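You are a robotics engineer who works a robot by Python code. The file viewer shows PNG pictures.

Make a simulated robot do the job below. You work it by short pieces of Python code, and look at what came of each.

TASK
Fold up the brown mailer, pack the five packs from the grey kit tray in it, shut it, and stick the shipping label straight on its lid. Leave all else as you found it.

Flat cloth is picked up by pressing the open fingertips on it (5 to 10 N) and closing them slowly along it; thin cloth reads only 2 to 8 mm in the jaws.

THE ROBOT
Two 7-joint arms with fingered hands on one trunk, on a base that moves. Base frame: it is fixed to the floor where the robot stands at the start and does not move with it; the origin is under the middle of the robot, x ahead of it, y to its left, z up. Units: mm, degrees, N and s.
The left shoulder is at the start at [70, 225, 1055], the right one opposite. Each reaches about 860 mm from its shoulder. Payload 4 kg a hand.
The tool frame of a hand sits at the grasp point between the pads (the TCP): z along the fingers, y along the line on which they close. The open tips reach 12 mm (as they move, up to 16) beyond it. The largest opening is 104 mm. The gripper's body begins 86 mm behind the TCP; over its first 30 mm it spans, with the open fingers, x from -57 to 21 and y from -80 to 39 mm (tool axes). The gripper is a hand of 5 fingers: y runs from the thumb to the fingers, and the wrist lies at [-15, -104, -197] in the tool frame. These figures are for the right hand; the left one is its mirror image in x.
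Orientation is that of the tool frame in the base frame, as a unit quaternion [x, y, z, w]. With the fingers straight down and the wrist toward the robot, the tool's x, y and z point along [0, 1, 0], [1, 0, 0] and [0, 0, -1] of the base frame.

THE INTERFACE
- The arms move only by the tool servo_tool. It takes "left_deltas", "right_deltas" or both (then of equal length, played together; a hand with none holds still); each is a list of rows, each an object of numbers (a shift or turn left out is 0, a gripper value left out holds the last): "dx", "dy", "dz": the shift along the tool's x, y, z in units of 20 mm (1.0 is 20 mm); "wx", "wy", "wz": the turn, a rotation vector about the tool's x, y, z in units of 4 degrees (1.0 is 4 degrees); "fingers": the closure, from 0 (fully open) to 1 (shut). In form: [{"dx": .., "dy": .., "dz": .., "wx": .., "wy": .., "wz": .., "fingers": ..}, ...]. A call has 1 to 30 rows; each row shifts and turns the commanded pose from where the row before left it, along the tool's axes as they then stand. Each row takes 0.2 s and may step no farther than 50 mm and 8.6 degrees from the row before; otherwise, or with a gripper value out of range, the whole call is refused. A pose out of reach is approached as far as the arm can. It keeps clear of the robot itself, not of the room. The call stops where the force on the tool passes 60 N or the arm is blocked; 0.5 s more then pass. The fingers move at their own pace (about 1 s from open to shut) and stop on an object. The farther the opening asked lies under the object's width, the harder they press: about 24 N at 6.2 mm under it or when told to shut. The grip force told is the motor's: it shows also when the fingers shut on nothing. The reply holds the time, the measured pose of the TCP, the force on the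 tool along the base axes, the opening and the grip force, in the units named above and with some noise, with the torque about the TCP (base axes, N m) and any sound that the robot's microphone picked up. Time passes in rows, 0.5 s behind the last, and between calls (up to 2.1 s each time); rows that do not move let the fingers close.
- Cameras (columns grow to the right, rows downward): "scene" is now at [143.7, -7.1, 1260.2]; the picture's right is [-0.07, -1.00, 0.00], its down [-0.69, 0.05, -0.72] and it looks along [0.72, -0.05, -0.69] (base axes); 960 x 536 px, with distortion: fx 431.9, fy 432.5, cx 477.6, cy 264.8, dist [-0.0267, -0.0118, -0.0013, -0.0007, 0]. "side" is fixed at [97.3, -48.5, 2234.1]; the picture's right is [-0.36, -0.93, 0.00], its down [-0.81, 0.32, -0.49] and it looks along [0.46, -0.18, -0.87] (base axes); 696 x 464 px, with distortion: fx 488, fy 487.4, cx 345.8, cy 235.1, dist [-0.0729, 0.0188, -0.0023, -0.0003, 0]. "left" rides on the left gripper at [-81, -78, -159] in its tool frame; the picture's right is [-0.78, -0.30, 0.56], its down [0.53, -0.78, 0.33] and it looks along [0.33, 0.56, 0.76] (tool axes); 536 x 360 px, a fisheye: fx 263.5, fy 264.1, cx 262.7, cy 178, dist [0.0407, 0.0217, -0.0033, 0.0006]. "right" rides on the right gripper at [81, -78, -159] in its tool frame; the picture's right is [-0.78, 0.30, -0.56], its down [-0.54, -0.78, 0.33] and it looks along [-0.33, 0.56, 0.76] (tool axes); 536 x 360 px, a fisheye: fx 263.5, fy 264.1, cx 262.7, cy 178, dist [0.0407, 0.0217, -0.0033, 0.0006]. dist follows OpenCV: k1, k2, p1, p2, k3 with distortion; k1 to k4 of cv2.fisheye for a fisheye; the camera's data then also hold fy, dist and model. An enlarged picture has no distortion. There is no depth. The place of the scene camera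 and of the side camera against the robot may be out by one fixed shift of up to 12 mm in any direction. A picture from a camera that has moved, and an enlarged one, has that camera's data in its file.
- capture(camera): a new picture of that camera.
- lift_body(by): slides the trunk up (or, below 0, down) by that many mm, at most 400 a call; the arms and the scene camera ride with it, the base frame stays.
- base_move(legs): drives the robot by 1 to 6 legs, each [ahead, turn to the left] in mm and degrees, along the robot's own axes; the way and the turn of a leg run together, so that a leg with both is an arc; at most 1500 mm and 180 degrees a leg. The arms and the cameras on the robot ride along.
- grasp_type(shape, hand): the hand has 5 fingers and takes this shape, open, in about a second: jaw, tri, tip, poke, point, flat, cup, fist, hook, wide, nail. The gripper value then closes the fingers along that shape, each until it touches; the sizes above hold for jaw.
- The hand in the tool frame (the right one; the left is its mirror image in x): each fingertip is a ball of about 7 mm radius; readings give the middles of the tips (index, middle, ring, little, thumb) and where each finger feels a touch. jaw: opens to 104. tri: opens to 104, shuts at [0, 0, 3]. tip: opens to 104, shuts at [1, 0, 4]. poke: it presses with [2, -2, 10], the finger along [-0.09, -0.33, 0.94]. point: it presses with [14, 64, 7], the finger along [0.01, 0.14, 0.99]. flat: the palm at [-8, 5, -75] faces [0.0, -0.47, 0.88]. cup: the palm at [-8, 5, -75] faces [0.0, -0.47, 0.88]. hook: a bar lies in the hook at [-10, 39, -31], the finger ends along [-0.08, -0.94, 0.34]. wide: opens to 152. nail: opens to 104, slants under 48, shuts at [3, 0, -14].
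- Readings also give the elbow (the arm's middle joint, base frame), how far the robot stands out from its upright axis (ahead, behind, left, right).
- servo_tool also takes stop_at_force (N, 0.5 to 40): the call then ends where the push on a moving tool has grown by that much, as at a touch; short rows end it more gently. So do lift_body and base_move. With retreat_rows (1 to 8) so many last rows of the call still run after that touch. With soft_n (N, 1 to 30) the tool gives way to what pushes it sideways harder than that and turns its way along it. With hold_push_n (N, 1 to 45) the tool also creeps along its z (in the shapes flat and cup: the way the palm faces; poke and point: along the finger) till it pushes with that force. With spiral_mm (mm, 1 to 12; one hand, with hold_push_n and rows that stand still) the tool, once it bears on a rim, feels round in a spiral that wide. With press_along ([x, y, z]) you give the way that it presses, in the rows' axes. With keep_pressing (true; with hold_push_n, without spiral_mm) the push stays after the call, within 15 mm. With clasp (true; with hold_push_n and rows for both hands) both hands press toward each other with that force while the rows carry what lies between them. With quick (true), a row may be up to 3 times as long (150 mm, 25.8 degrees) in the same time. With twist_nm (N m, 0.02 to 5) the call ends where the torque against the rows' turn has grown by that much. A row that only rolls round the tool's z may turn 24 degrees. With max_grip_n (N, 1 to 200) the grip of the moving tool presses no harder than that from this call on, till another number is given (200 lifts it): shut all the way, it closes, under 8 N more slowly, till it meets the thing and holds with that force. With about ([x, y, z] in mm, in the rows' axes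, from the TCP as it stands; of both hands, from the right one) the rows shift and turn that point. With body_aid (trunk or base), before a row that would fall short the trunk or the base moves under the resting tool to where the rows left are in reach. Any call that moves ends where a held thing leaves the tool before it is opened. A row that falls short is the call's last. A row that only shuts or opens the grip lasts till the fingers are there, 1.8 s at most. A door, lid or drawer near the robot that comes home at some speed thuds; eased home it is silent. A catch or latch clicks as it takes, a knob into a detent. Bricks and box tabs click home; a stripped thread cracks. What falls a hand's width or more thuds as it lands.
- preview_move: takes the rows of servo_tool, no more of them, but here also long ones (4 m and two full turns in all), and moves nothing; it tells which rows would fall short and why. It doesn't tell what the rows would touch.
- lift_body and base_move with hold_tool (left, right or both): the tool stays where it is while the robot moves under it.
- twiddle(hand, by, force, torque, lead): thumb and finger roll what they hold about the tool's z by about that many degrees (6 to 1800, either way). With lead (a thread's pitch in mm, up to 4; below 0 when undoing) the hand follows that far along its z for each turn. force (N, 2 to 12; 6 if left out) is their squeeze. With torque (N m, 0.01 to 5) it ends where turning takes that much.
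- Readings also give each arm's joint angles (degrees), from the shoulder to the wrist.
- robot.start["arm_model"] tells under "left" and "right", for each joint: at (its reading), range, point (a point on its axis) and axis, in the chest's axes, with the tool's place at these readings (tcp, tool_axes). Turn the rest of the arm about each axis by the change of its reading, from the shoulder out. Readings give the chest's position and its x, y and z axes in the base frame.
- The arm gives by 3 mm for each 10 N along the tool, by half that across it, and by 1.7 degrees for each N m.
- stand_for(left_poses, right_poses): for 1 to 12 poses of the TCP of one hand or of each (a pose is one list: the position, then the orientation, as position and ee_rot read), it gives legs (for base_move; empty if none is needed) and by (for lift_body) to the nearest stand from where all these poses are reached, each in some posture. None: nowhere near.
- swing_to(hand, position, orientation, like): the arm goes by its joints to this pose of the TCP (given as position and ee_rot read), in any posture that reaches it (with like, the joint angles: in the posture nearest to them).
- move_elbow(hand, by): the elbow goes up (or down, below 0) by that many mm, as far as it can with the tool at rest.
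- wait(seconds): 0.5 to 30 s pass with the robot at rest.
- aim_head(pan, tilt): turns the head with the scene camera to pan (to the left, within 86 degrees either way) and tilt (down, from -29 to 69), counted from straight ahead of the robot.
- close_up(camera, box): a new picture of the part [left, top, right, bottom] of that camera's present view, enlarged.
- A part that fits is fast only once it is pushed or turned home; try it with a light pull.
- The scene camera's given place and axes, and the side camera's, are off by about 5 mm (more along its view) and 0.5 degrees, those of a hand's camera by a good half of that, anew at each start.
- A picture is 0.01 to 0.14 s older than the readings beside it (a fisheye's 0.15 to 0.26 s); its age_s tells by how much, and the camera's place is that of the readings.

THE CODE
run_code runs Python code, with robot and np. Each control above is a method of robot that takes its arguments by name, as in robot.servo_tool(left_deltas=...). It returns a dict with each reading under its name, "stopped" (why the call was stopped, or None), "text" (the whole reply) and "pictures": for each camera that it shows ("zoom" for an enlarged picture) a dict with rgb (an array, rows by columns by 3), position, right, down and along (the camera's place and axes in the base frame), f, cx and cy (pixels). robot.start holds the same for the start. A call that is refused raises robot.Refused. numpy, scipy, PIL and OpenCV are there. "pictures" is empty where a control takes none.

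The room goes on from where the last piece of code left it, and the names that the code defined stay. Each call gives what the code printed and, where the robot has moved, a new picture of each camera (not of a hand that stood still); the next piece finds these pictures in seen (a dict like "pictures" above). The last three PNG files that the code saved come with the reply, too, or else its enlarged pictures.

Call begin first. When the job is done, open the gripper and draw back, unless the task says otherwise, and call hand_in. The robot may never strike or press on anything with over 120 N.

Request:
begin()

```text
The code runs in /workdir/runs/start0.
t: 0.0
left_position: [575.2, 162.1, 1093.8]
left_ee_rot: [0.707, 0.707, 0.0, 0.0]
left_wrist_force: [-0.4, -0.1, 0.6]
left_ft_torque: [0.0, 0.01, -0.02]
left_opening: 103.9
left_finger_force: 0.0
left_shape: jaw
left_fingertips: [[-6.2, 58.3, 3.6], [11.3, 59.3, 4.0], [28.3, 60.4, 0.5], [43.4, 57.4, -19.5], [-0.2, -59.1, 2.7]]
left_joint angles: [88.8, 27.0, -42.2, 93.4, 54.4, -115.2, 43.7]
left_elbow: [370.9, 362.7, 1063.6]
right_position: [473.6, -278.4, 1109.7]
right_ee_rot: [0.707, 0.707, 0.0, 0.0]
right_wrist_force: [0.3, -0.6, 0.7]
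right_ft_torque: [-0.01, -0.03, 0.02]
right_opening: 103.6
right_finger_force: 0.1
right_shape: jaw
right_fingertips: [[6.0, 57.4, 2.6], [-11.1, 58.5, 4.0], [-27.7, 59.1, 0.5], [-42.8, 57.0, -18.5], [0.2, -58.6, 2.6]]
right_joint angles: [-6.0, 131.9, 31.2, 110.8, 113.1, -62.9, 41.3]
right_elbow: [111.0, -464.5, 1281.6]
trunk travel left (down, up): [-550.0, 390.0]
robot x, y, heading: [1.4, 0.2, 0.2]
stands out: [652.0, 270.0, 443.0, 545.0]
chest position: [0.4, 0.5, 1054.4]
chest axes: [[1.0, 0.0, -0.0002], [0.0, 1.0, 0.0], [0.0002, 0.0, 1.0]]
head pan, tilt: [-4.3, 43.6]
at 0 s; pictures: scene, right, left, side
```

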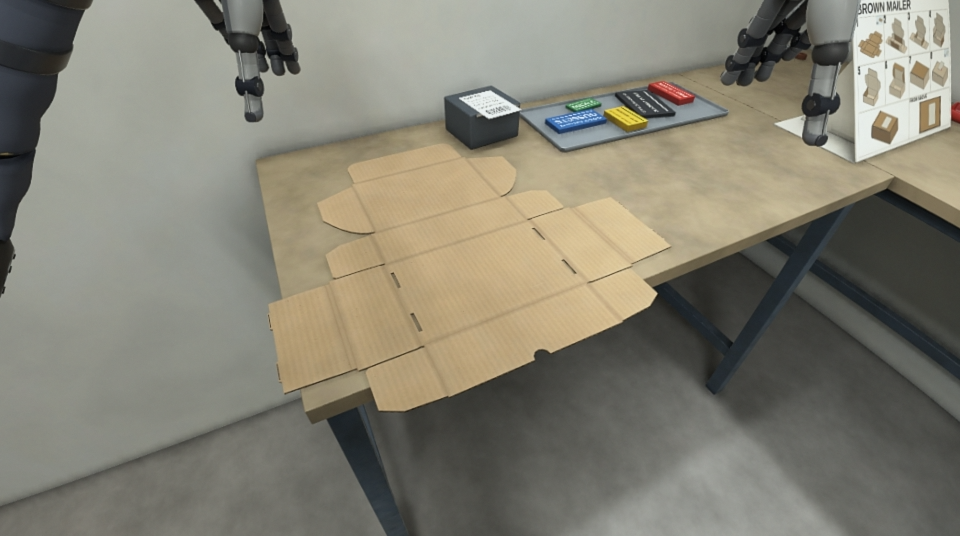

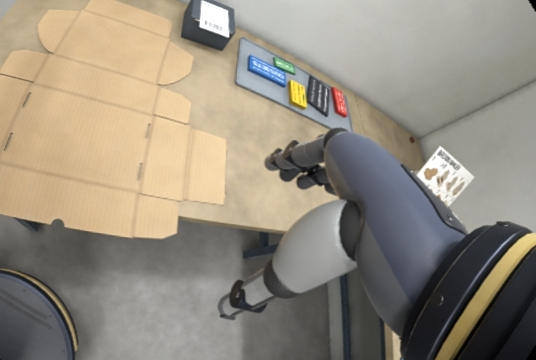

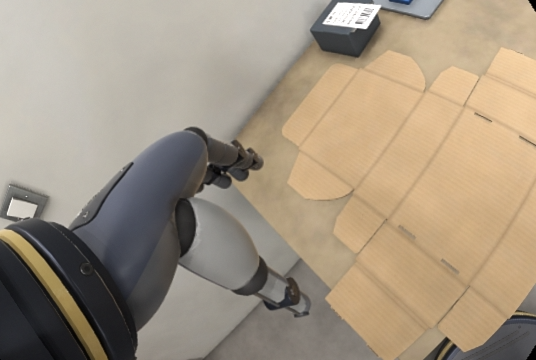

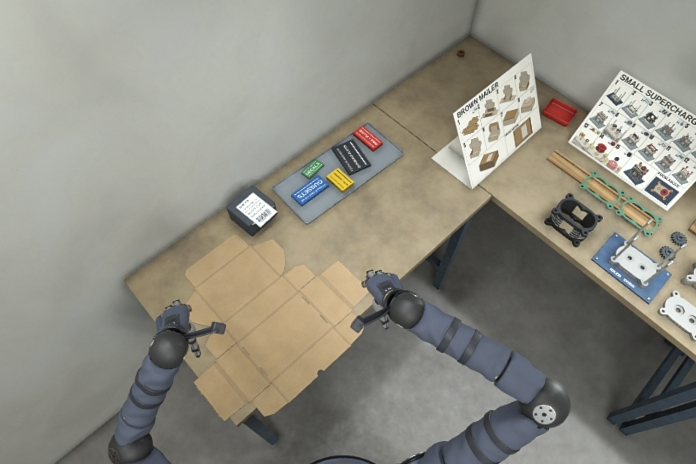

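```python
import time
print(robot.start.keys())
print(robot.start['arm_model'])
r=robot.close_up(camera='side', box=[440,45,560,195])
r=robot.close_up(camera='scene', box=[830,0,960,170])
r=robot.close_up(camera='scene', box=[250,120,690,420])
print(r['text'])
```

```text
dict_keys(['stopped', 'text', 't', 'left_position', 'left_ee_rot', 'left_wrist_force', 'left_ft_torque', 'left_opening', 'left_finger_force', 'left_shape', 'left_fingertips', 'left_joint angles', 'left_elbow', 'right_position', 'right_ee_rot', 'right_wrist_force', 'right_ft_torque', 'right_opening', 'right_finger_force', 'right_shape', 'right_fingertips', 'right_joint angles', 'right_elbow', 'trunk travel left (down, up)', 'robot x, y, heading', 'stands out', 'chest position', 'chest axes', 'head pan, tilt', 'pictures', 'arm_model'])
{'left': {'at': [88.77, 27.02, -42.25, 93.44, 54.41, -115.17, 43.68], 'range': [[-66.0, 170.0], [-23.0, 147.0], [-147.0, 147.0], [2.0, 144.0], [-164.0, 164.0], [-115.0, 115.0], [-172.0, 172.0]], 'point': [[69.8, 155.1, 0.1], [69.8, 225.1, 0.1], [158.0, 270.0, -1.8], [370.2, 363.0, 8.5], [414.8, 309.3, 81.7], [471.1, 177.6, 236.3], [504.2, 177.6, 192.4]], 'axis': [[0.0, -1.0, 0.0], [0.0213, 0.0, 0.9998], [-0.8906, -0.4543, 0.019], [0.3219, -0.6595, -0.6793], [-0.2671, 0.6251, -0.7334], [-0.5513, -0.7233, -0.4157], [-0.6018, -0.0003, 0.7986]], 'slides': [False, False, False, False, False, False, False], 'tcp': [575.6, 162.6, 39.1], 'tool_axes': [[-0.0003, 1.0, 0.0002], [1.0, 0.0003, 0.0], [0.0, 0.0002, -1.0]]}, 'right': {'at': [-6.03, 131.9, 31.2, 110.84, 113.11, -62.87, 41.34], 'range': [[-66.0, 170.0], [-23.0, 147.0], [-147.0, 147.0], [2.0, 144.0], [-164.0, 164.0], [-115.0, 115.0], [-172.0, 172.0]], 'point': [[69.8, -154.9, 0.1], [69.8, -224.9, 0.1], [76.8, -298.6, 65.8],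 [110.8, -463.6, 225.2], [198.6, -416.7, 243.4], [368.9, -292.8, 251.5], [402.0, -292.7, 207.6]], 'axis': [[0.0, -1.0, 0.0], [-0.9945, 0.0, 0.1049], [0.0701, -0.7442, 0.6642], [-0.4483, 0.5713, 0.6874], [0.8079, 0.5881, 0.0381], [0.5277, -0.7508, 0.3973], [0.6018, 0.0004, -0.7986]], 'slides': [False, False, False, False, False, False, False], 'tcp': [473.3, -277.7, 54.2], 'tool_axes': [[-0.0004, 1.0, 0.0003], [1.0, 0.0004, 0.0], [0.0, 0.0003, -1.0]]}}
1.77 times; it has an f, cx and cy of its own
at 0 s; pictures: 002_zoom.png, 003_zoom.png, 004_zoom.png
```

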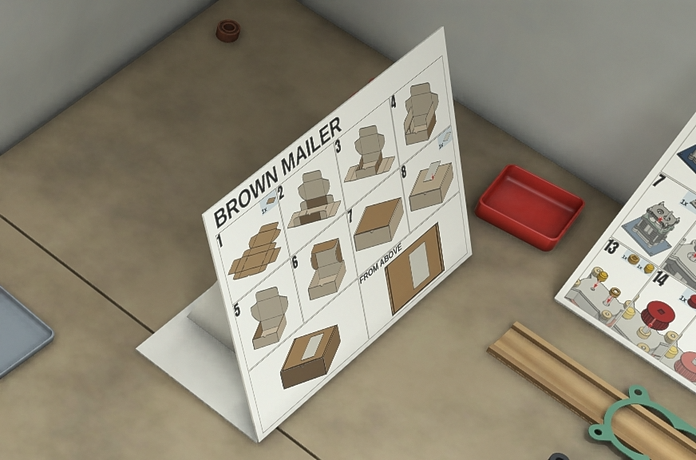

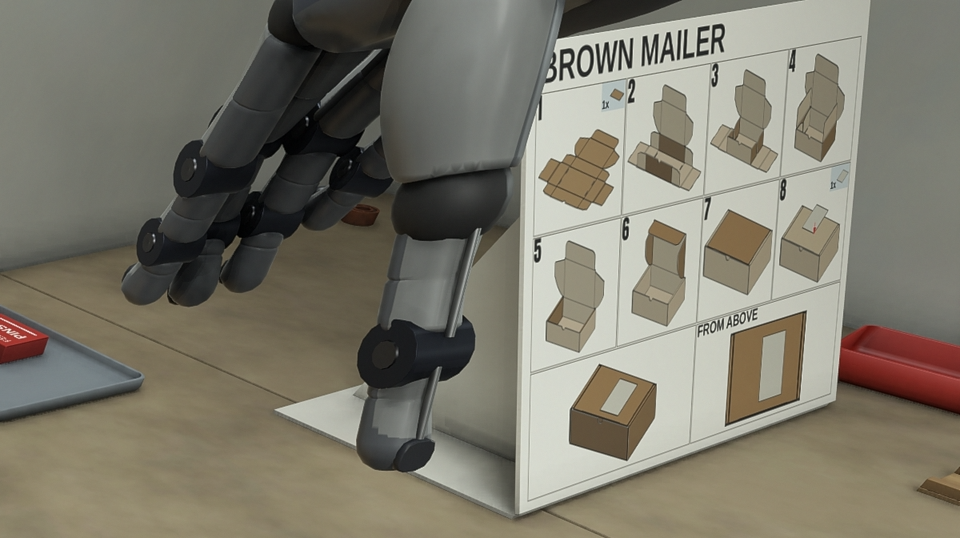

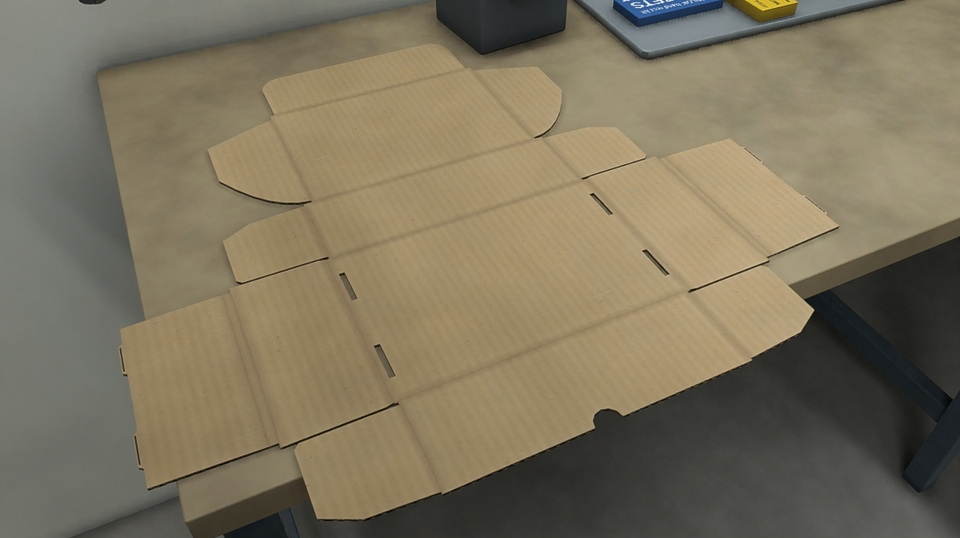

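```python
r=robot.close_up(camera='scene', box=[855,8,955,64])
r=robot.close_up(camera='scene', box=[855,55,955,111])
r=robot.close_up(camera='scene', box=[855,95,955,151])
print(r['text'])
```

```text
7.67 times; it has an f, cx and cy of its own
at 0 s; pictures: 005_zoom.png, 006_zoom.png, 007_zoom.png
```

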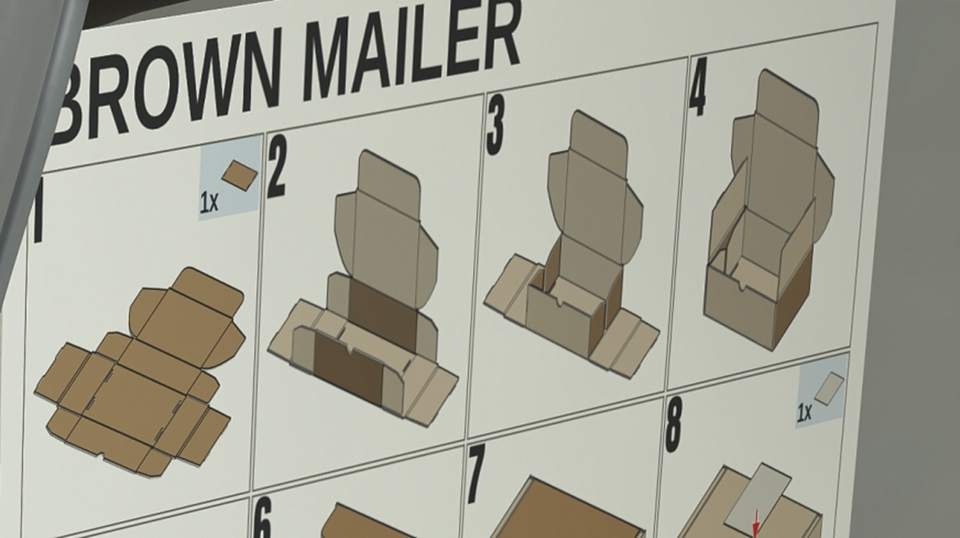

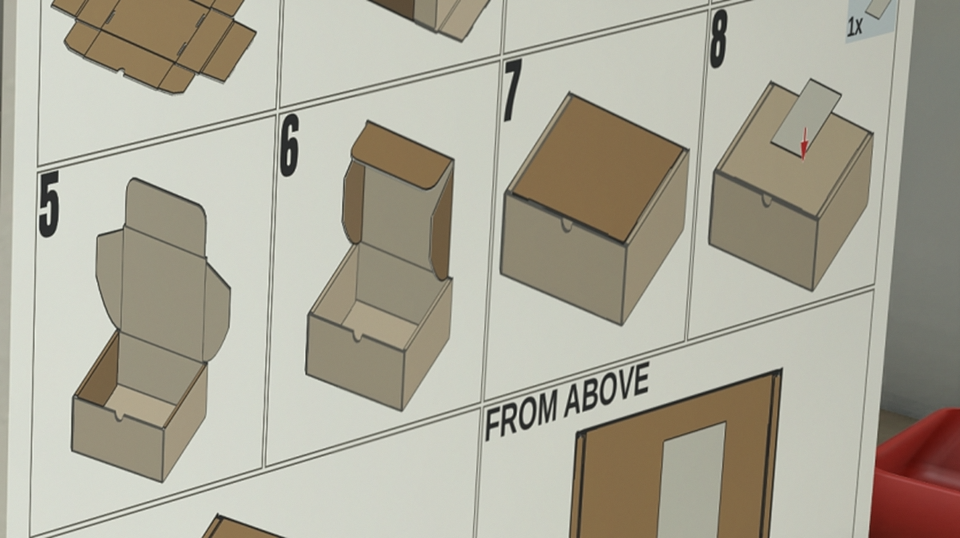

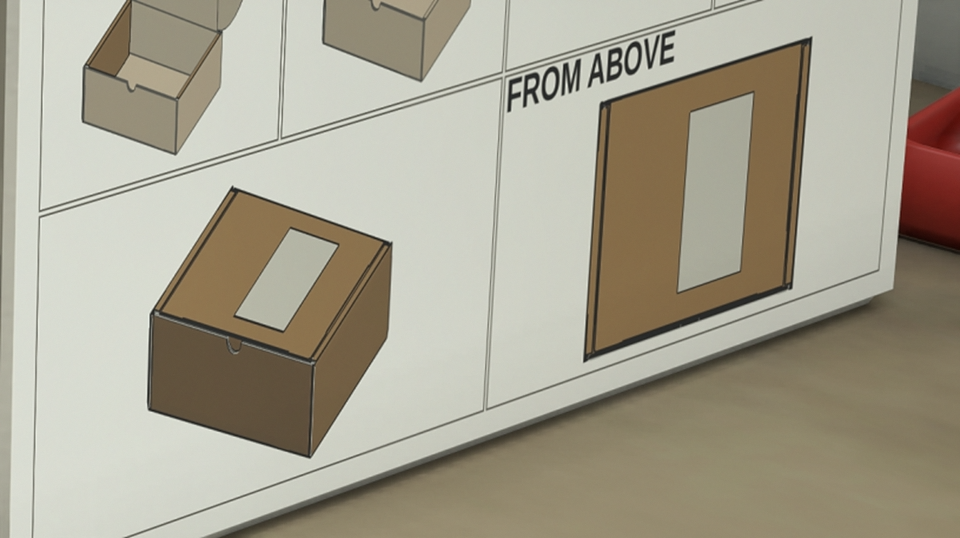

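```python
import numpy as np, cv2, json
from scipy.spatial.transform import Rotation as Rot
from PIL import Image
np.set_printoptions(precision=1, suppress=True, linewidth=160)
P0=robot.start['pictures']
for k,v in P0.items():
    print(k,{a:(b if a!='rgb' else b.shape) for a,b in v.items()})
r=robot.close_up(camera='scene', box=[430,70,550,155])
print({a:(b if a!='rgb' else b.shape) for a,b in r['pictures']['zoom'].items()})
r=robot.close_up(camera='scene', box=[520,65,730,160])
r=robot.close_up(camera='side', box=[215,115,415,245])
```

```text
scene {'position': array([ 143.7,   -7.1, 1260.2]), 'right': array([-0.1, -1. ,  0. ]), 'down': array([-0.7,  0.1, -0.7]), 'along': array([ 0.7, -0.1, -0.7]), 'f': 431.9, 'cx': 477.6, 'cy': 264.8, 'fy': 432.5, 'dist': array([-0., -0., -0., -0.,  0.]), 'model': 'radial', 'age_s': 0.019, 'rgb': (536, 960, 3)}
right {'position': array([ 396.2, -197.3, 1268.6]), 'right': array([ 0.3, -0.8,  0.6]), 'down': array([-0.8, -0.5, -0.3]), 'along': array([ 0.6, -0.3, -0.8]), 'f': 263.5, 'cx': 262.7, 'cy': 178.0, 'fy': 264.1, 'dist': array([ 0.,  0., -0.,  0.]), 'model': 'fisheye', 'age_s': 0.231, 'rgb': (360, 536, 3)}
left {'position': array([ 498.1,   81.1, 1253.4]), 'right': array([-0.3, -0.8, -0.6]), 'down': array([-0.8,  0.5, -0.3]), 'along': array([ 0.6,  0.3, -0.8]), 'f': 263.5, 'cx': 262.7, 'cy': 178.0, 'fy': 264.1, 'dist': array([ 0.,  0., -0.,  0.]), 'model': 'fisheye', 'age_s': 0.258, 'rgb': (360, 536, 3)}
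side {'position': array([  97.3,  -48.5, 2234.1]), 'right': array([-0.4, -0.9,  0. ]), 'down': array([-0.8,  0.3, -0.5]), 'along': array([ 0.5, -0.2, -0.9]), 'f': 488.0, 'cx': 345.8, 'cy': 235.1, 'fy': 487.4, 'dist': array([-0.1,  0. , -0. , -0. ,  0. ]), 'model': 'radial', 'age_s': 0.033, 'rgb': (464, 696, 3)}
{'position': array([ 143.7,   -7.1, 1260.2]), 'right': array([-0.1, -1. ,  0. ]), 'down': array([-0.7,  0.1, -0.7]), 'along': array([ 0.7, -0.1, -0.7]), 'f': 2704.6, 'cx': 401.4, 'cy': 1224.5, 'age_s': 0.019, 'rgb': (538, 960, 3)}
at 0 s; pictures: 008_zoom.png, 009_zoom.png, 010_zoom.png
```

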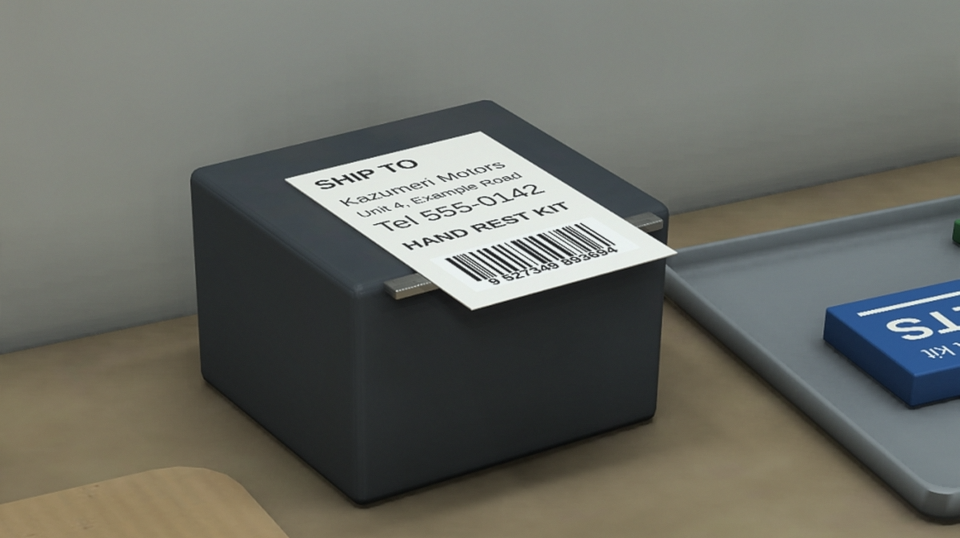

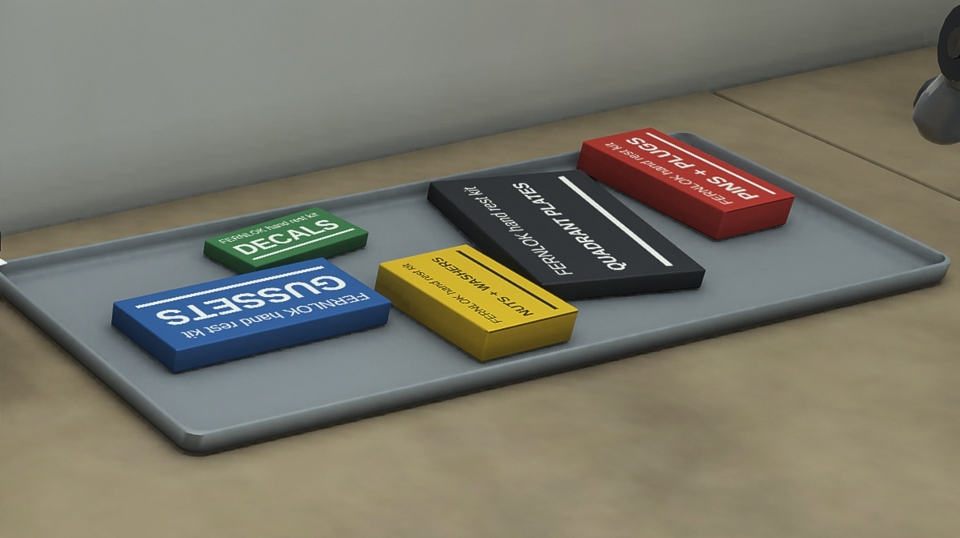

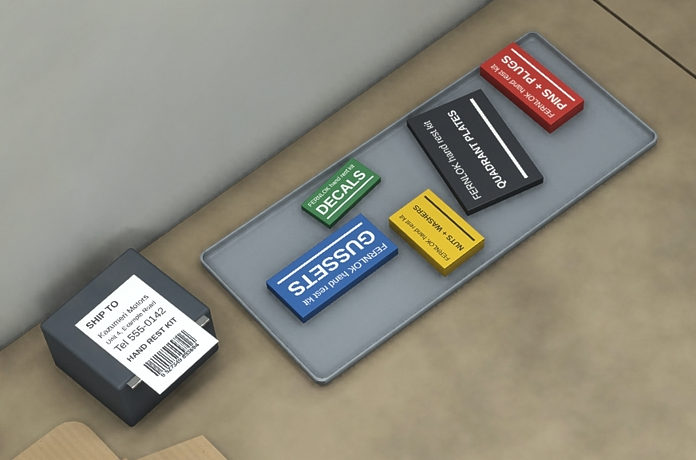

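```python
def cam_R(p): return np.array([p['right'],p['down'],p['along']],float)
def ray(p,uv):
    uv=np.array(uv,float).reshape(-1,1,2)
    K=np.array([[p['f'],0,p['cx']],[0,p.get('fy',p['f']),p['cy']],[0,0,1.]])
    if p.get('model')=='fisheye':
        n=cv2.fisheye.undistortPoints(uv,K,np.array(p['dist'],float))
    elif 'dist' in p:
        n=cv2.undistortPointsIter(uv,K,np.array(p['dist'],float),None,None,(3,50,1e-9)) if hasattr(cv2,'undistortPointsIter') else cv2.undistortPoints(uv,K,np.array(p['dist'],float))
    else:
        n=cv2.undistortPoints(uv,K,None)
    n=n.reshape(-1,2); d=np.c_[n,np.ones(len(n))]@cam_R(p)
    d/=np.linalg.norm(d,axis=1)[:,None]
    return np.array(p['position'],float), d
def onz(p,uv,z):
    o,d=ray(p,uv); t=(z-o[2])/d[:,2]; r=o+d*t[:,None]
    return r[0] if np.ndim(uv)==1 else r
def proj(p,X):
    X=np.array(X,float); s=X.ndim==1; X=X.reshape(-1,3)
    c=(X-np.array(p['position']))@cam_R(p).T
    K=np.array([[p['f'],0,p['cx']],[0,p.get('fy',p['f']),p['cy']],[0,0,1.]])
    if p.get('model')=='fisheye':
        r=np.hypot(c[:,0],c[:,1]); th=np.arctan2(r,c[:,2]); k=p['dist']
        td=th*(1+k[0]*th**2+k[1]*th**4+k[2]*th**6+k[3]*th**8)
        uv=np.c_[K[0,0]*td*c[:,0]/np.maximum(r,1e-9)+K[0,2],K[1,1]*td*c[:,1]/np.maximum(r,1e-9)+K[1,2]]
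    else:
        uv=cv2.projectPoints(c,np.zeros(3),np.zeros(3),K,np.array(p['dist'],float) if 'dist' in p else None)[0].reshape(-1,2)
    return uv[0] if s else uv
def tri(*obs):
    A=np.zeros((3,3));b=np.zeros(3);L=[]
    for p,uv in obs:
        o,d=ray(p,uv);d=d[0];M=np.eye(3)-np.outer(d,d);A+=M;b+=M@o;L.append((o,M))
    X=np.linalg.solve(A,b)
    return X,[round(float(np.linalg.norm(M@(X-o))),1) for o,M in L]
def save(img,name): Image.fromarray(np.ascontiguousarray(img)).save(name)
def crop(p,box,s=3,name='c.png'):
    l,t,r,b=box; im=cv2.resize(p['rgb'][t:b,l:r],None,fx=s,fy=s,interpolation=cv2.INTER_CUBIC); save(im,name)
S,Rr,Lf,Sd=P0['scene'],P0['right'],P0['left'],P0['side']
print('slot R near',tri((S,(569,266)),(Rr,(140,171)),(Lf,(527,141))))
print('slot R far',tri((S,(538,233)),(Rr,(149,131)),(Lf,(484,117))))
print('slot L far',tri((S,(395,280)),(Rr,(26,99)),(Lf,(407,232))))
print('slot L near',tri((S,(416,322)),(Rr,(8,141)),(Lf,(450,266))))
print('right flap corner',tri((S,(670,246)),(Rr,(224,204)),(Sd,(368,290))))
print('right flap corner far',tri((S,(610,197)),(Rr,(226,138)),(Sd,(338,261))))
```

```text
slot R near (array([ 580.1, -169.4,  830.2]), [2.6, 0.8, 1.9])
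slot R far (array([ 654.8, -139.4,  832.2]), [0.9, 0.7, 1.6])
slot L far (array([567.6,  75.6, 834.5]), [0.4, 1.1, 1.0])
slot L near (array([491.9,  44.8, 833.5]), [0.4, 1.4, 1.2])
right flap corner (array([ 619.8, -334.3,  826.6]), [5.5, 4.1, 8.7])
right flap corner far (array([ 751.9, -279.8,  827.4]), [5.1, 3.1, 3.6])
at 0 s; pictures: none, as the robot has not moved
```

```python
def ortho(p,org,ang,ur,vr,z,s=2.0,grid=50,name='o.png',ret=False):
    # table frame: u to the right, v away from robot. ang = heading of v in base frame
    a=np.radians(ang); V=np.array([np.cos(a),np.sin(a),0]); U=np.array([np.sin(a),-np.cos(a),0])
    us=np.arange(ur[0],ur[1],1/s); vs=np.arange(vr[1],vr[0],-1/s)
    uu,vv=np.meshgrid(us,vs)
    X=np.array([org[0],org[1],z])+uu.reshape(-1,1)*U+vv.reshape(-1,1)*V
    c=(X-np.array(p['position']))@cam_R(p).T
    x=c[:,0]/c[:,2];y=c[:,1]/c[:,2]
    if p.get('model')=='fisheye': uv=proj(p,X)
    else:
        if 'dist' in p:
            k1,k2,p1,p2,k3=p['dist'];r2=x*x+y*y;f=1+k1*r2+k2*r2*r2+k3*r2**3
            x,y=x*f+2*p1*x*y+p2*(r2+2*x*x),y*f+p1*(r2+2*y*y)+2*p2*x*y
        uv=np.c_[p['f']*x+p['cx'],p.get('fy',p['f'])*y+p['cy']]
    m=uv.reshape(len(vs),len(us),2).astype(np.float32)
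    im=cv2.remap(p['rgb'],m[...,0],m[...,1],cv2.INTER_CUBIC)
    if grid:
        for u in range(int(np.ceil(ur[0]/grid)*grid),int(ur[1]),grid):
            xx=int((u-ur[0])*s); cv2.putText(im,str(u),(xx+2,12),0,0.4,(255,0,0),1)
            for v in range(int(np.ceil(vr[0]/grid)*grid),int(vr[1]),grid):
                yy=int((vr[1]-v)*s); cv2.drawMarker(im,(xx,yy),(255,0,0),cv2.MARKER_CROSS,7,1)
        for v in range(int(np.ceil(vr[0]/grid)*grid),int(vr[1]),grid):
            yy=int((vr[1]-v)*s); cv2.putText(im,str(v),(2,yy-2),0,0.4,(255,0,0),1)
    if ret: return im
    save(im,name)
sl=np.array([[580.1,-169.4],[654.8,-139.4],[567.6,75.6],[491.9,44.8]])
c0=sl.mean(0); print(c0, np.degrees(np.arctan2(*(sl[2]+sl[3]-sl[0]-sl[1])[::-1]))-90)
z1=robot.close_up(camera='scene', box=[250,120,690,420])['pictures']['zoom']
ortho(z1,c0,22.2,(-320,320),(-200,400),832.5,s=1.8,name='o1.png')
z2=robot.close_up(camera='side', box=[110,215,410,435])['pictures']['zoom']
ortho(z2,c0,22.2,(-320,320),(-200,400),832.5,s=1.8,name='o2.png')
ortho(Sd,c0,22.2,(-400,1100),(-700,500),830,s=0.7,grid=100,name='o3.png')
```

```text
[573.6 -47.1] 22.228228529003573
at 0 s; pictures: o1.png, o2.png, o3.png
```

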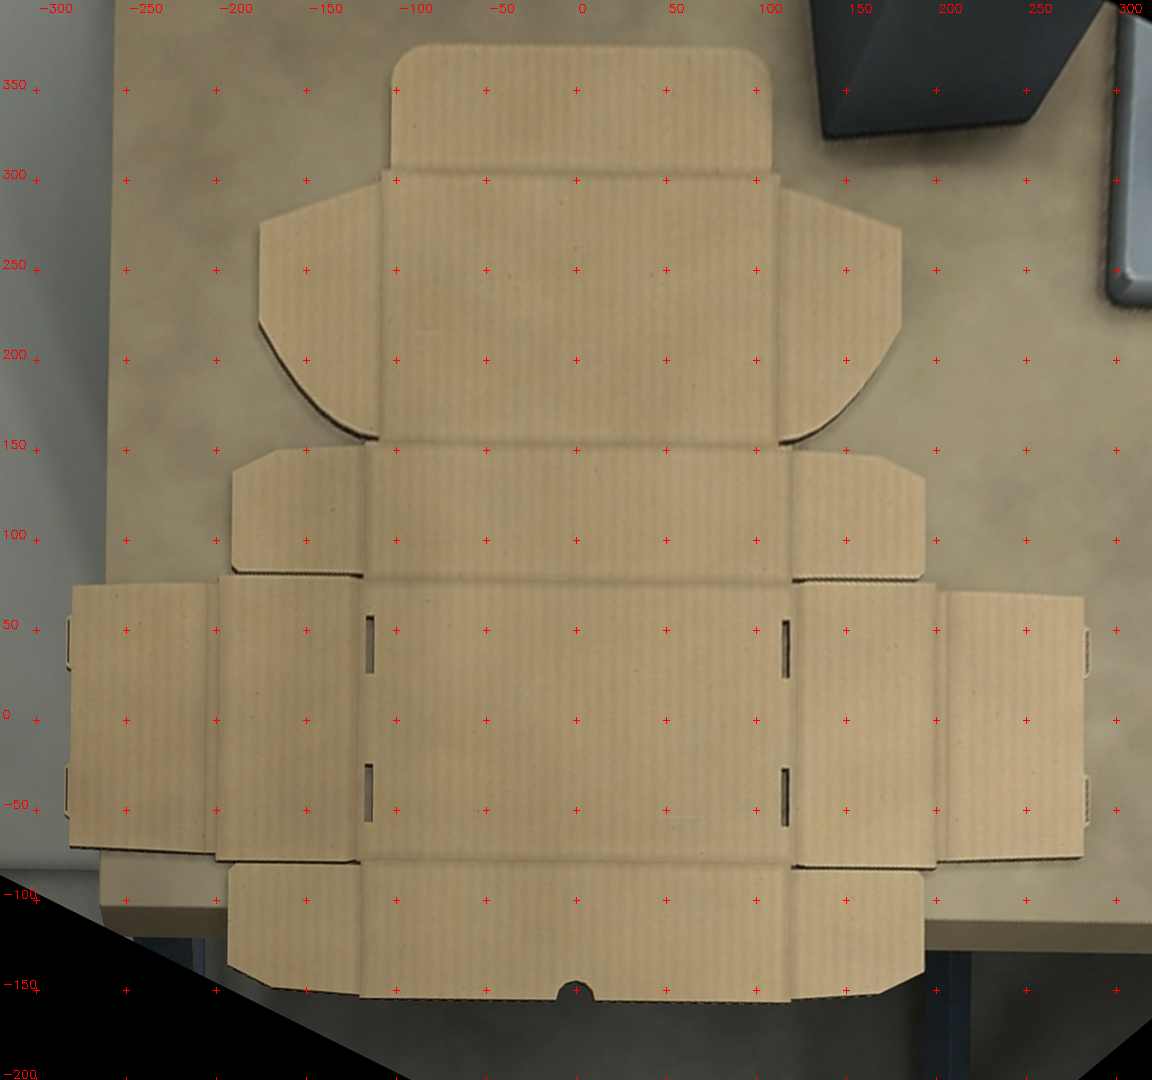

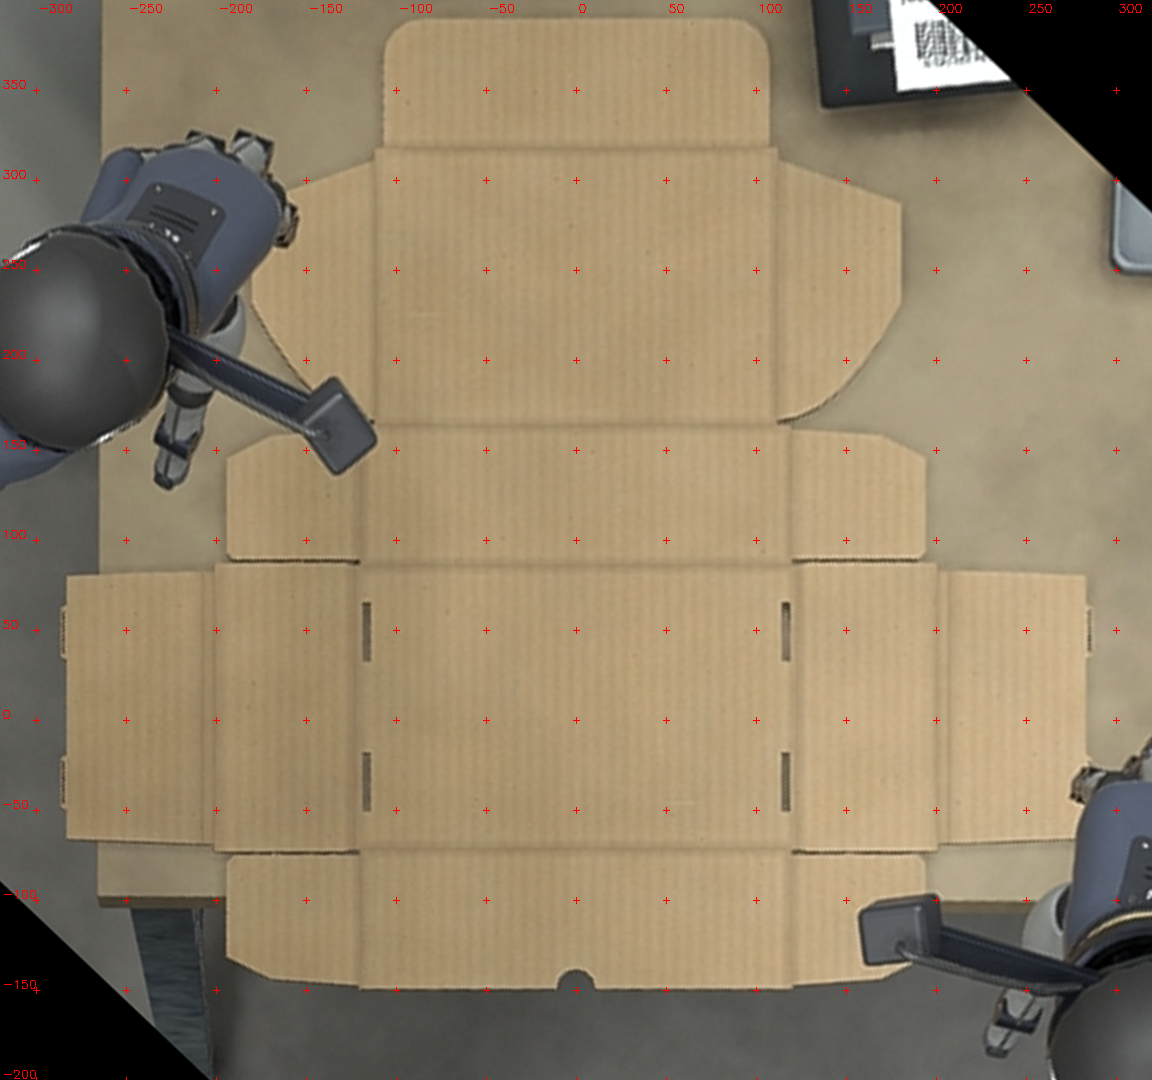

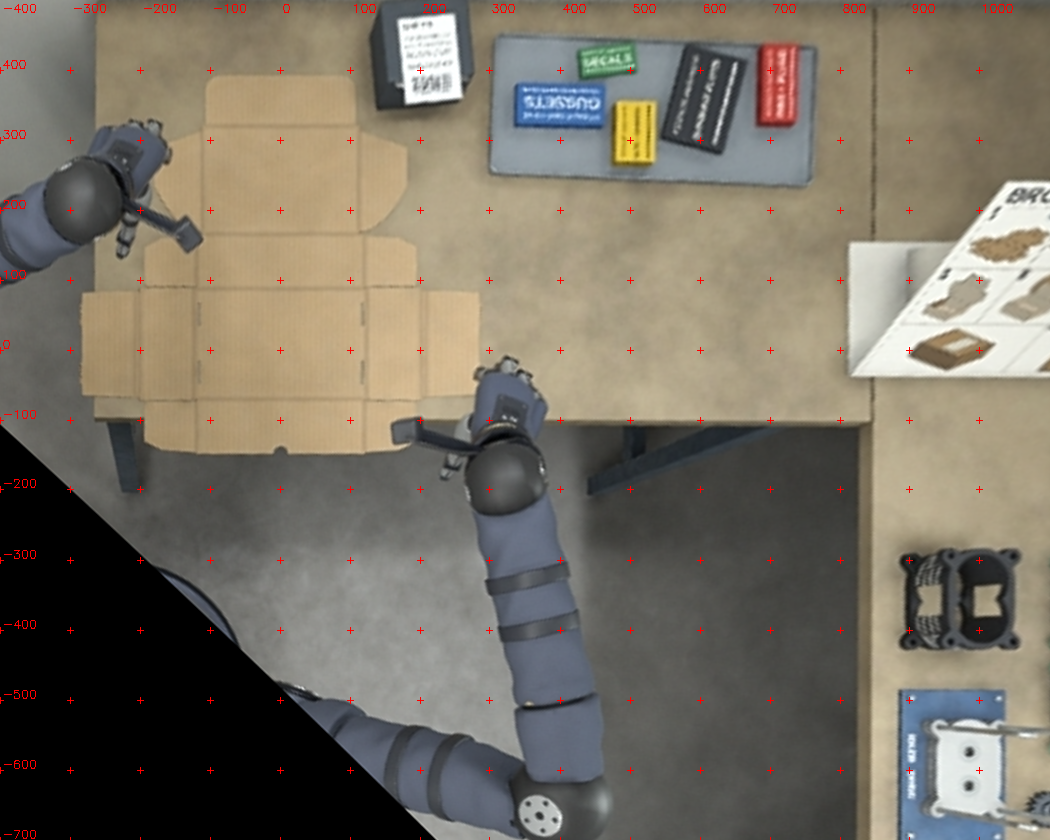

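```python
lib=r'''
import numpy as np, cv2
from scipy.spatial.transform import Rotation as Rot, Slerp
A0=np.radians(21.6)
TB=np.array([[np.sin(A0),np.cos(A0),0],[-np.cos(A0),np.sin(A0),0],[0,0,1.]])  # table->base
TO=np.array([573.6,-47.1,830.0])
def t2b(p): return np.array(p,float)@TB.T+TO
def b2t(p): return (np.array(p,float)-TO)@TB
def unit(v): v=np.array(v,float); return v/np.linalg.norm(v)
def ori(z,y):
    z=unit(z); y=np.array(y,float); y=unit(y-z*(y@z)); return np.c_[np.cross(y,z),y,z]
def rx(a): return Rot.from_euler('x',a,degrees=True).as_matrix()
def ry(a): return Rot.from_euler('y',a,degrees=True).as_matrix()
def rz(a): return Rot.from_euler('z',a,degrees=True).as_matrix()
DOWN=ori([0,0,-1],[0,1,0])
ST={}
def upd(r):
    for k,v in r.items():
        if k not in('pictures',): ST[k]=v
    ST['last']=r
    return r
def pose(h): return b2t(ST[h+'_position']), TB.T@Rot.from_quat(ST[h+'_ee_rot']).as_matrix()
def force(h): return np.array(ST[h+'_wrist_force'])@TB
def tips(h):
    p,R=pose(h); return p+np.array(ST[h+'_fingertips'])@R.T
def show(hs=('left','right'),tip=False):
    if isinstance(hs,str): hs=[hs]
    for h in hs:
        p,R=pose(h)
        print(h[0].upper(),'p',p,'z',np.round(R[:,2]*100).astype(int),'y',np.round(R[:,1]*100).astype(int),'F',force(h),'open',ST[h+'_opening'],'grip',ST[h+'_finger_force'],ST[h+'_shape'],'q',np.round(ST[h+'_joint angles']).astype(int),'elb',np.round(b2t(ST[h+'_elbow'])).astype(int))
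        if tip: print('   tips',np.round(tips(h),1).tolist())
def extra(r):
    known=('t:','left_position','left_ee_rot','left_wrist','left_ft','left_opening','left_finger_force','left_shape','left_fingertips','left_joint','left_elbow','right_position','right_ee_rot','right_wrist','right_ft','right_opening','right_finger_force','right_shape','right_fingertips','right_joint','right_elbow','trunk travel','robot x','stands out','chest ','head pan')
    L=[l for l in r['text'].split('\n') if l.strip() and not l.startswith(known)]
    if L: print('  >>',' | '.join(L))
def interp(p0,R0,p1,R1,step,astep,n=None):
    rv=Rot.from_matrix(R0.T@R1).as_rotvec()
    if n is None: n=max(1,int(np.ceil(np.linalg.norm(p1-p0)/step-1e-6)),int(np.ceil(np.degrees(np.linalg.norm(rv))/astep-1e-6)))
    return [(p0+(p1-p0)*i/n, R0@Rot.from_rotvec(rv*i/n).as_matrix()) for i in range(1,n+1)]
def rows_of(p0,R0,poses,f=None):
    rows=[]
    for i,(p,R) in enumerate(poses):
        d=R0.T@(p-p0)/20; w=np.degrees(Rot.from_matrix(R0.T@R).as_rotvec())/4
        row=dict(dx=float(d[0]),dy=float(d[1]),dz=float(d[2]),wx=float(w[0]),wy=float(w[1]),wz=float(w[2]))
        fi=f[i] if isinstance(f,(list,tuple,np.ndarray)) else f
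        if fi is not None: row['fingers']=float(fi)
        rows.append(row); p0,R0=p,R
    return rows
def dense(h,wps,step=25,astep=6,start=None):
    p0,R0=start or pose(h); out=[]
    for w in wps:
        p=p0 if w[0] is None else np.array(w[0],float); R=R0 if w[1] is None else w[1]
        out+=interp(p0,R0,p,R,step,astep); p0,R0=p,R
    return out
def servo(L=None,R=None,**kw):
    n=max(len(L or []),len(R or []))
    if L: L=L+[{}]*(n-len(L))
    if R: R=R+[{}]*(n-len(R))
    for i in range(0,n,30):
        a={}
        if L: a['left_deltas']=L[i:i+30]
        if R: a['right_deltas']=R[i:i+30]
        r=upd(robot.servo_tool(**a,**kw)); extra(r)
        if r['stopped']: print('STOPPED:',r['stopped']); break
    return r
def path(h,wps,step=25,astep=6,f=None,**kw):
    rows=rows_of(*pose(h),dense(h,wps,step,astep),f)
    return servo(**{h[0].upper():rows},**kw)
def go(h,p=None,R=None,**kw): return path(h,[(p,R)],**kw)
def rel(h,d,**kw): return go(h,pose(h)[0]+np.array(d,float),**kw)
def both(wl,wr,step=25,astep=6,fl=None,fr=None,**kw):
    return servo(L=rows_of(*pose('left'),dense('left',wl,step,astep),fl),R=rows_of(*pose('right'),dense('right',wr,step,astep),fr),**kw)
def grip(h,f,n=1,**kw): return servo(**{h[0].upper():[{'fingers':f}]+[{}]*(n-1)},**kw)
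def shape(h,s): r=upd(robot.grasp_type(shape=s,hand=h)); extra(r); return r
def prev(h,wps):
    rows=rows_of(*pose(h),dense(h,wps,300,45))
    r=robot.preview_move(**{h+'_deltas':rows}); print(r['text']); return r
def swing(h,p,R,like=None):
    a=dict(hand=h,position=t2b(p).tolist(),orientation=Rot.from_matrix(TB@R).as_quat().tolist())
    if like is not None: a['like']=[float(x) for x in like]
    r=upd(robot.swing_to(**a)); extra(r); return r
def rob():
    x,y,hd=ST['robot x, y, heading']; p=b2t([x,y,0]); return np.array([p[0],p[1],hd-np.degrees(A0)])
def cap(c): return robot.capture(camera=c)['pictures'][c]
def zoom(c,box): return robot.close_up(camera=c,box=[int(b) for b in box])['pictures']['zoom']
def T(p,uv,z): return b2t(onz(p,uv,z+TO[2]))
def PT(p,X): return proj(p,t2b(X))
def triT(*o): X,e=tri(*o); return b2t(X),e
def top(p,ur,vr,z,s=2.0,grid=50,name='o.png',ret=False): return ortho(p,TO,np.degrees(A0),ur,vr,z+TO[2],s,grid,name,ret)
'''
open('lib.py','w').write(lib); exec(lib)
upd(robot.start); show(); print(rob())
r=upd(robot.lift_body(by=130)); print(r['text'])
```

```text
L p [-193.9   78.5  263.8] z [   0    0 -100] y [37 93  0] F [-0.1 -0.4  0.6] open 103.9 grip 0.0 jaw q [  89   27  -42   93   54 -115   44] elb [-456  -38  234]
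R p [ 178.2 -178.1  279.7] z [   0    0 -100] y [37 93  0] F [0.7 0.1 0.7] open 103.6 grip 0.1 jaw q [ -6 132  31 111 113 -63  41] elb [ 218 -584  452]
[-254.6 -514.6  -21.4]
t: 2.2
left_position: [577.0, 162.5, 1223.6]
left_ee_rot: [0.707, 0.707, 0.0, 0.0]
left_wrist_force: [0.6, -0.2, 0.2]
left_ft_torque: [0.01, 0.03, 0.02]
left_opening: 103.9
left_finger_force: 0.0
left_shape: jaw
left_fingertips: [[-6.2, 58.3, 3.6], [11.3, 59.3, 4.0], [28.3, 60.4, 0.5], [43.4, 57.4, -19.5], [-0.2, -59.1, 2.7]]
left_joint angles: [88.6, 27.0, -42.1, 93.6, 54.3, -115.3, 43.7]
left_elbow: [370.1, 362.6, 1193.8]
right_position: [475.7, -277.9, 1238.0]
right_ee_rot: [0.707, 0.707, -0.001, -0.001]
right_wrist_force: [-0.1, 0.7, -0.6]
right_ft_torque: [0.0, 0.01, -0.02]
right_opening: 103.6
right_finger_force: 0.1
right_shape: jaw
right_fingertips: [[6.0, 57.4, 2.6], [-11.1, 58.5, 4.0], [-27.7, 59.1, 0.5], [-42.8, 57.0, -18.5], [0.2, -58.6, 2.6]]
right_joint angles: [-6.1, 131.8, 31.2, 111.0, 113.0, -62.9, 41.4]
right_elbow: [109.5, -465.1, 1408.7]
trunk travel left (down, up): [-680.0, 260.0]
robot x, y, heading: [1.4, 0.2, 0.2]
stands out: [652.0, 270.0, 442.0, 546.0]
chest position: [1.3, -1.3, 1184.9]
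chest axes: [[1.0, 0.0, -0.0007], [0.0, 1.0, 0.0001], [0.0007, -0.0001, 1.0]]
head pan, tilt: [-4.3, 43.6]
at 2 s; pictures: scene, right, left, side
```

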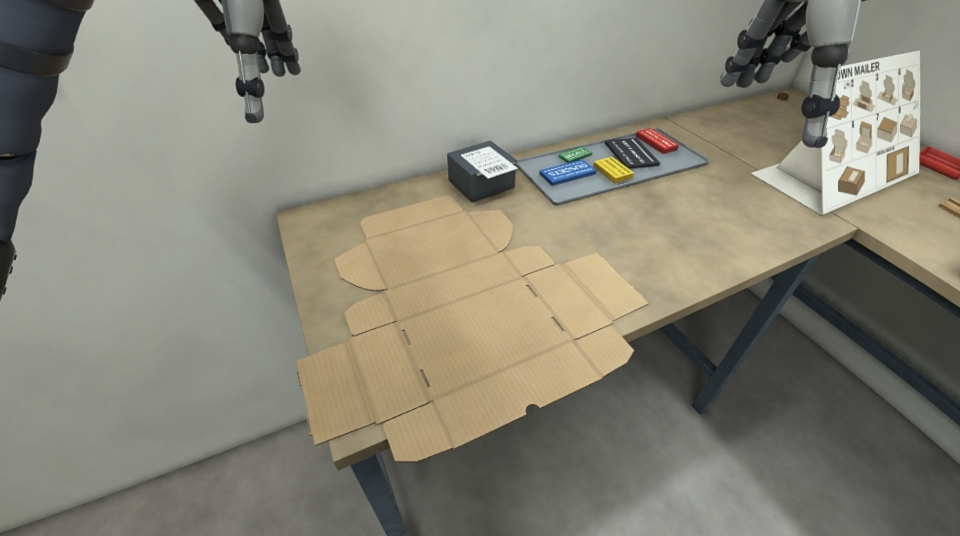

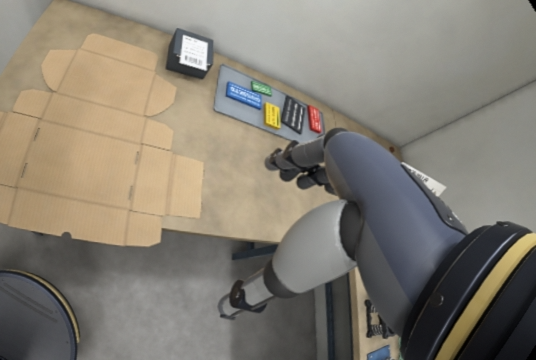

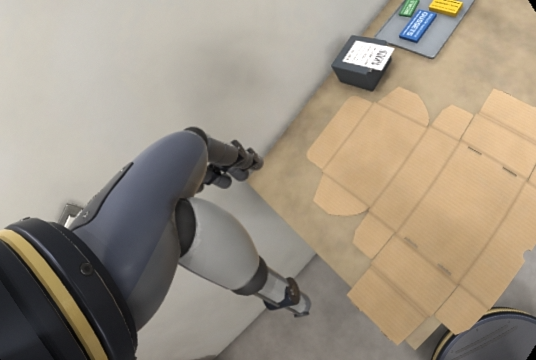

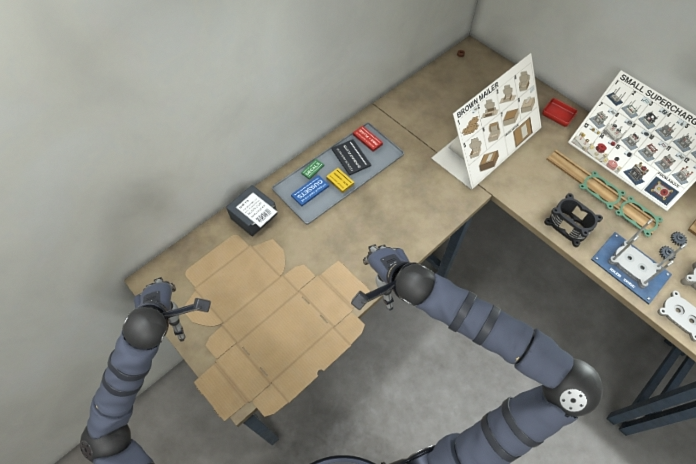

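```python
S1=seen['scene']
r=upd(robot.base_move(legs=[[0,-68.6],[185,0],[0,90]])); extra(r); print(r['stopped'],rob())
r=upd(robot.aim_head(pan=0,tilt=50)); show()
```

```text
None [ -64.7 -514.7    3. ]
L p [-259.6   52.2  395.1] z [   0    0 -100] y [ -6 100   0] F [ 0.3 -0.   0. ] open 103.9 grip 0.1 jaw q [  89   27  -42   93   54 -115   44] elb [-449 -167  364]
R p [186.3 -26.3 409.2] z [   0    0 -100] y [ -6 100   0] F [-0.1 -0.6  0.2] open 103.7 grip 0.0 jaw q [ -6 132  31 111 113 -63  41] elb [ 392 -378  580]
at 12 s; pictures: scene, right, left, side
```

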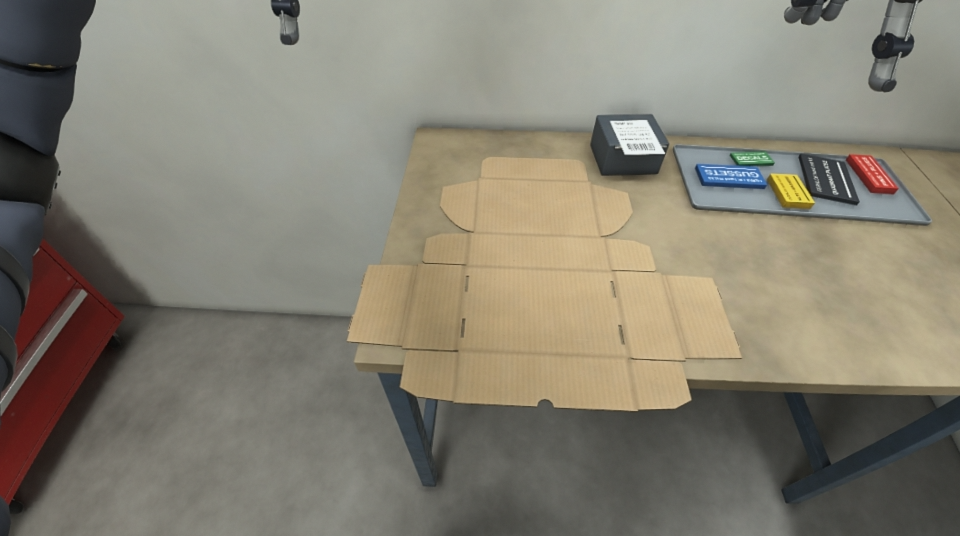

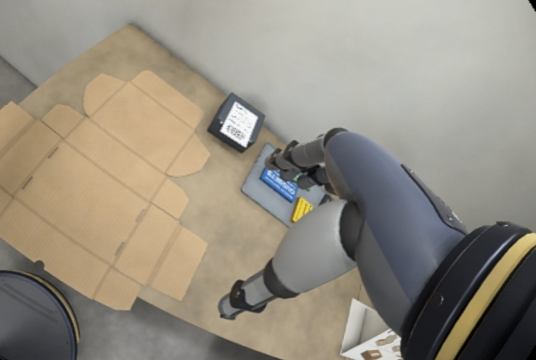

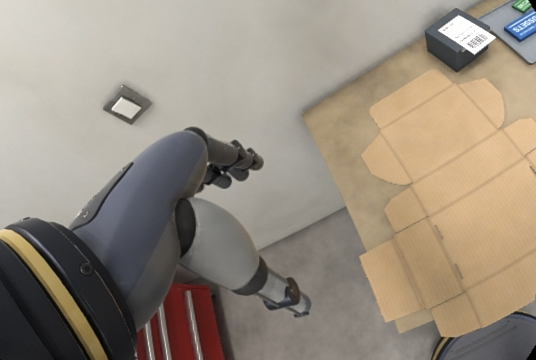

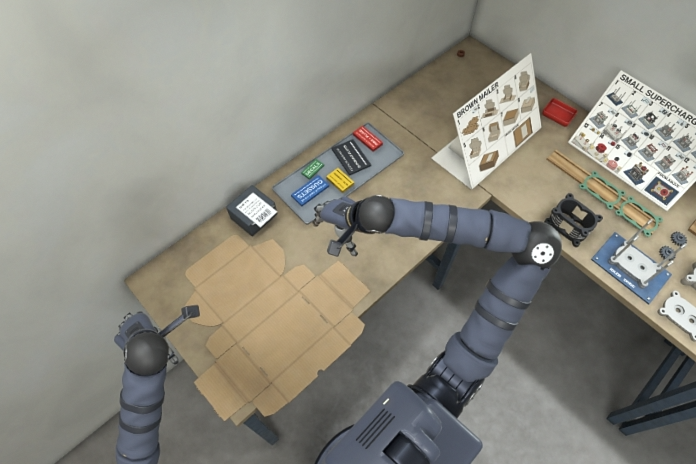

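```python
S2=seen['scene']
r=upd(robot.base_move(legs=[[0,-3]])); print(rob())
r=upd(robot.aim_head(pan=60,tilt=40)); pl=cap('scene'); save(pl['rgb'],'left_view.png')
r=upd(robot.aim_head(pan=0,tilt=50))
Rh=ori([-1,0,0],[0,.77,.64])
prev('right',[([150,-80,300],DOWN),([-90,-100,260],Rh)])
prev('left',[([-330,-60,250],DOWN)])
```

```text
[ -64.7 -511.5    0. ]
right hand would fall short: row 4 (row 4: joint 1, 4, 7 at its end (1 is at the shoulder); short by 75.0 mm and 30.0 degrees; another posture of the arm reaches the last pose; with body_aid the robot looks for a place from which the rows are in reach)
right fingertips at the last pose, as now bent (base frame): [[484.0, 18.0, 1132.0], [495.0, 23.0, 1120.0], [506.0, 23.0, 1107.0], [521.0, 9.0, 1094.0], [405.0, -15.0, 1053.0]]
every row is in reach
left fingertips at the last pose, as now bent (base frame): [[452.0, 254.0, 1078.0], [447.0, 270.0, 1077.0], [441.0, 286.0, 1081.0], [433.0, 299.0, 1100.0], [341.0, 216.0, 1079.0]]
at 16 s; pictures: scene, right, left, side, left_view.png
```

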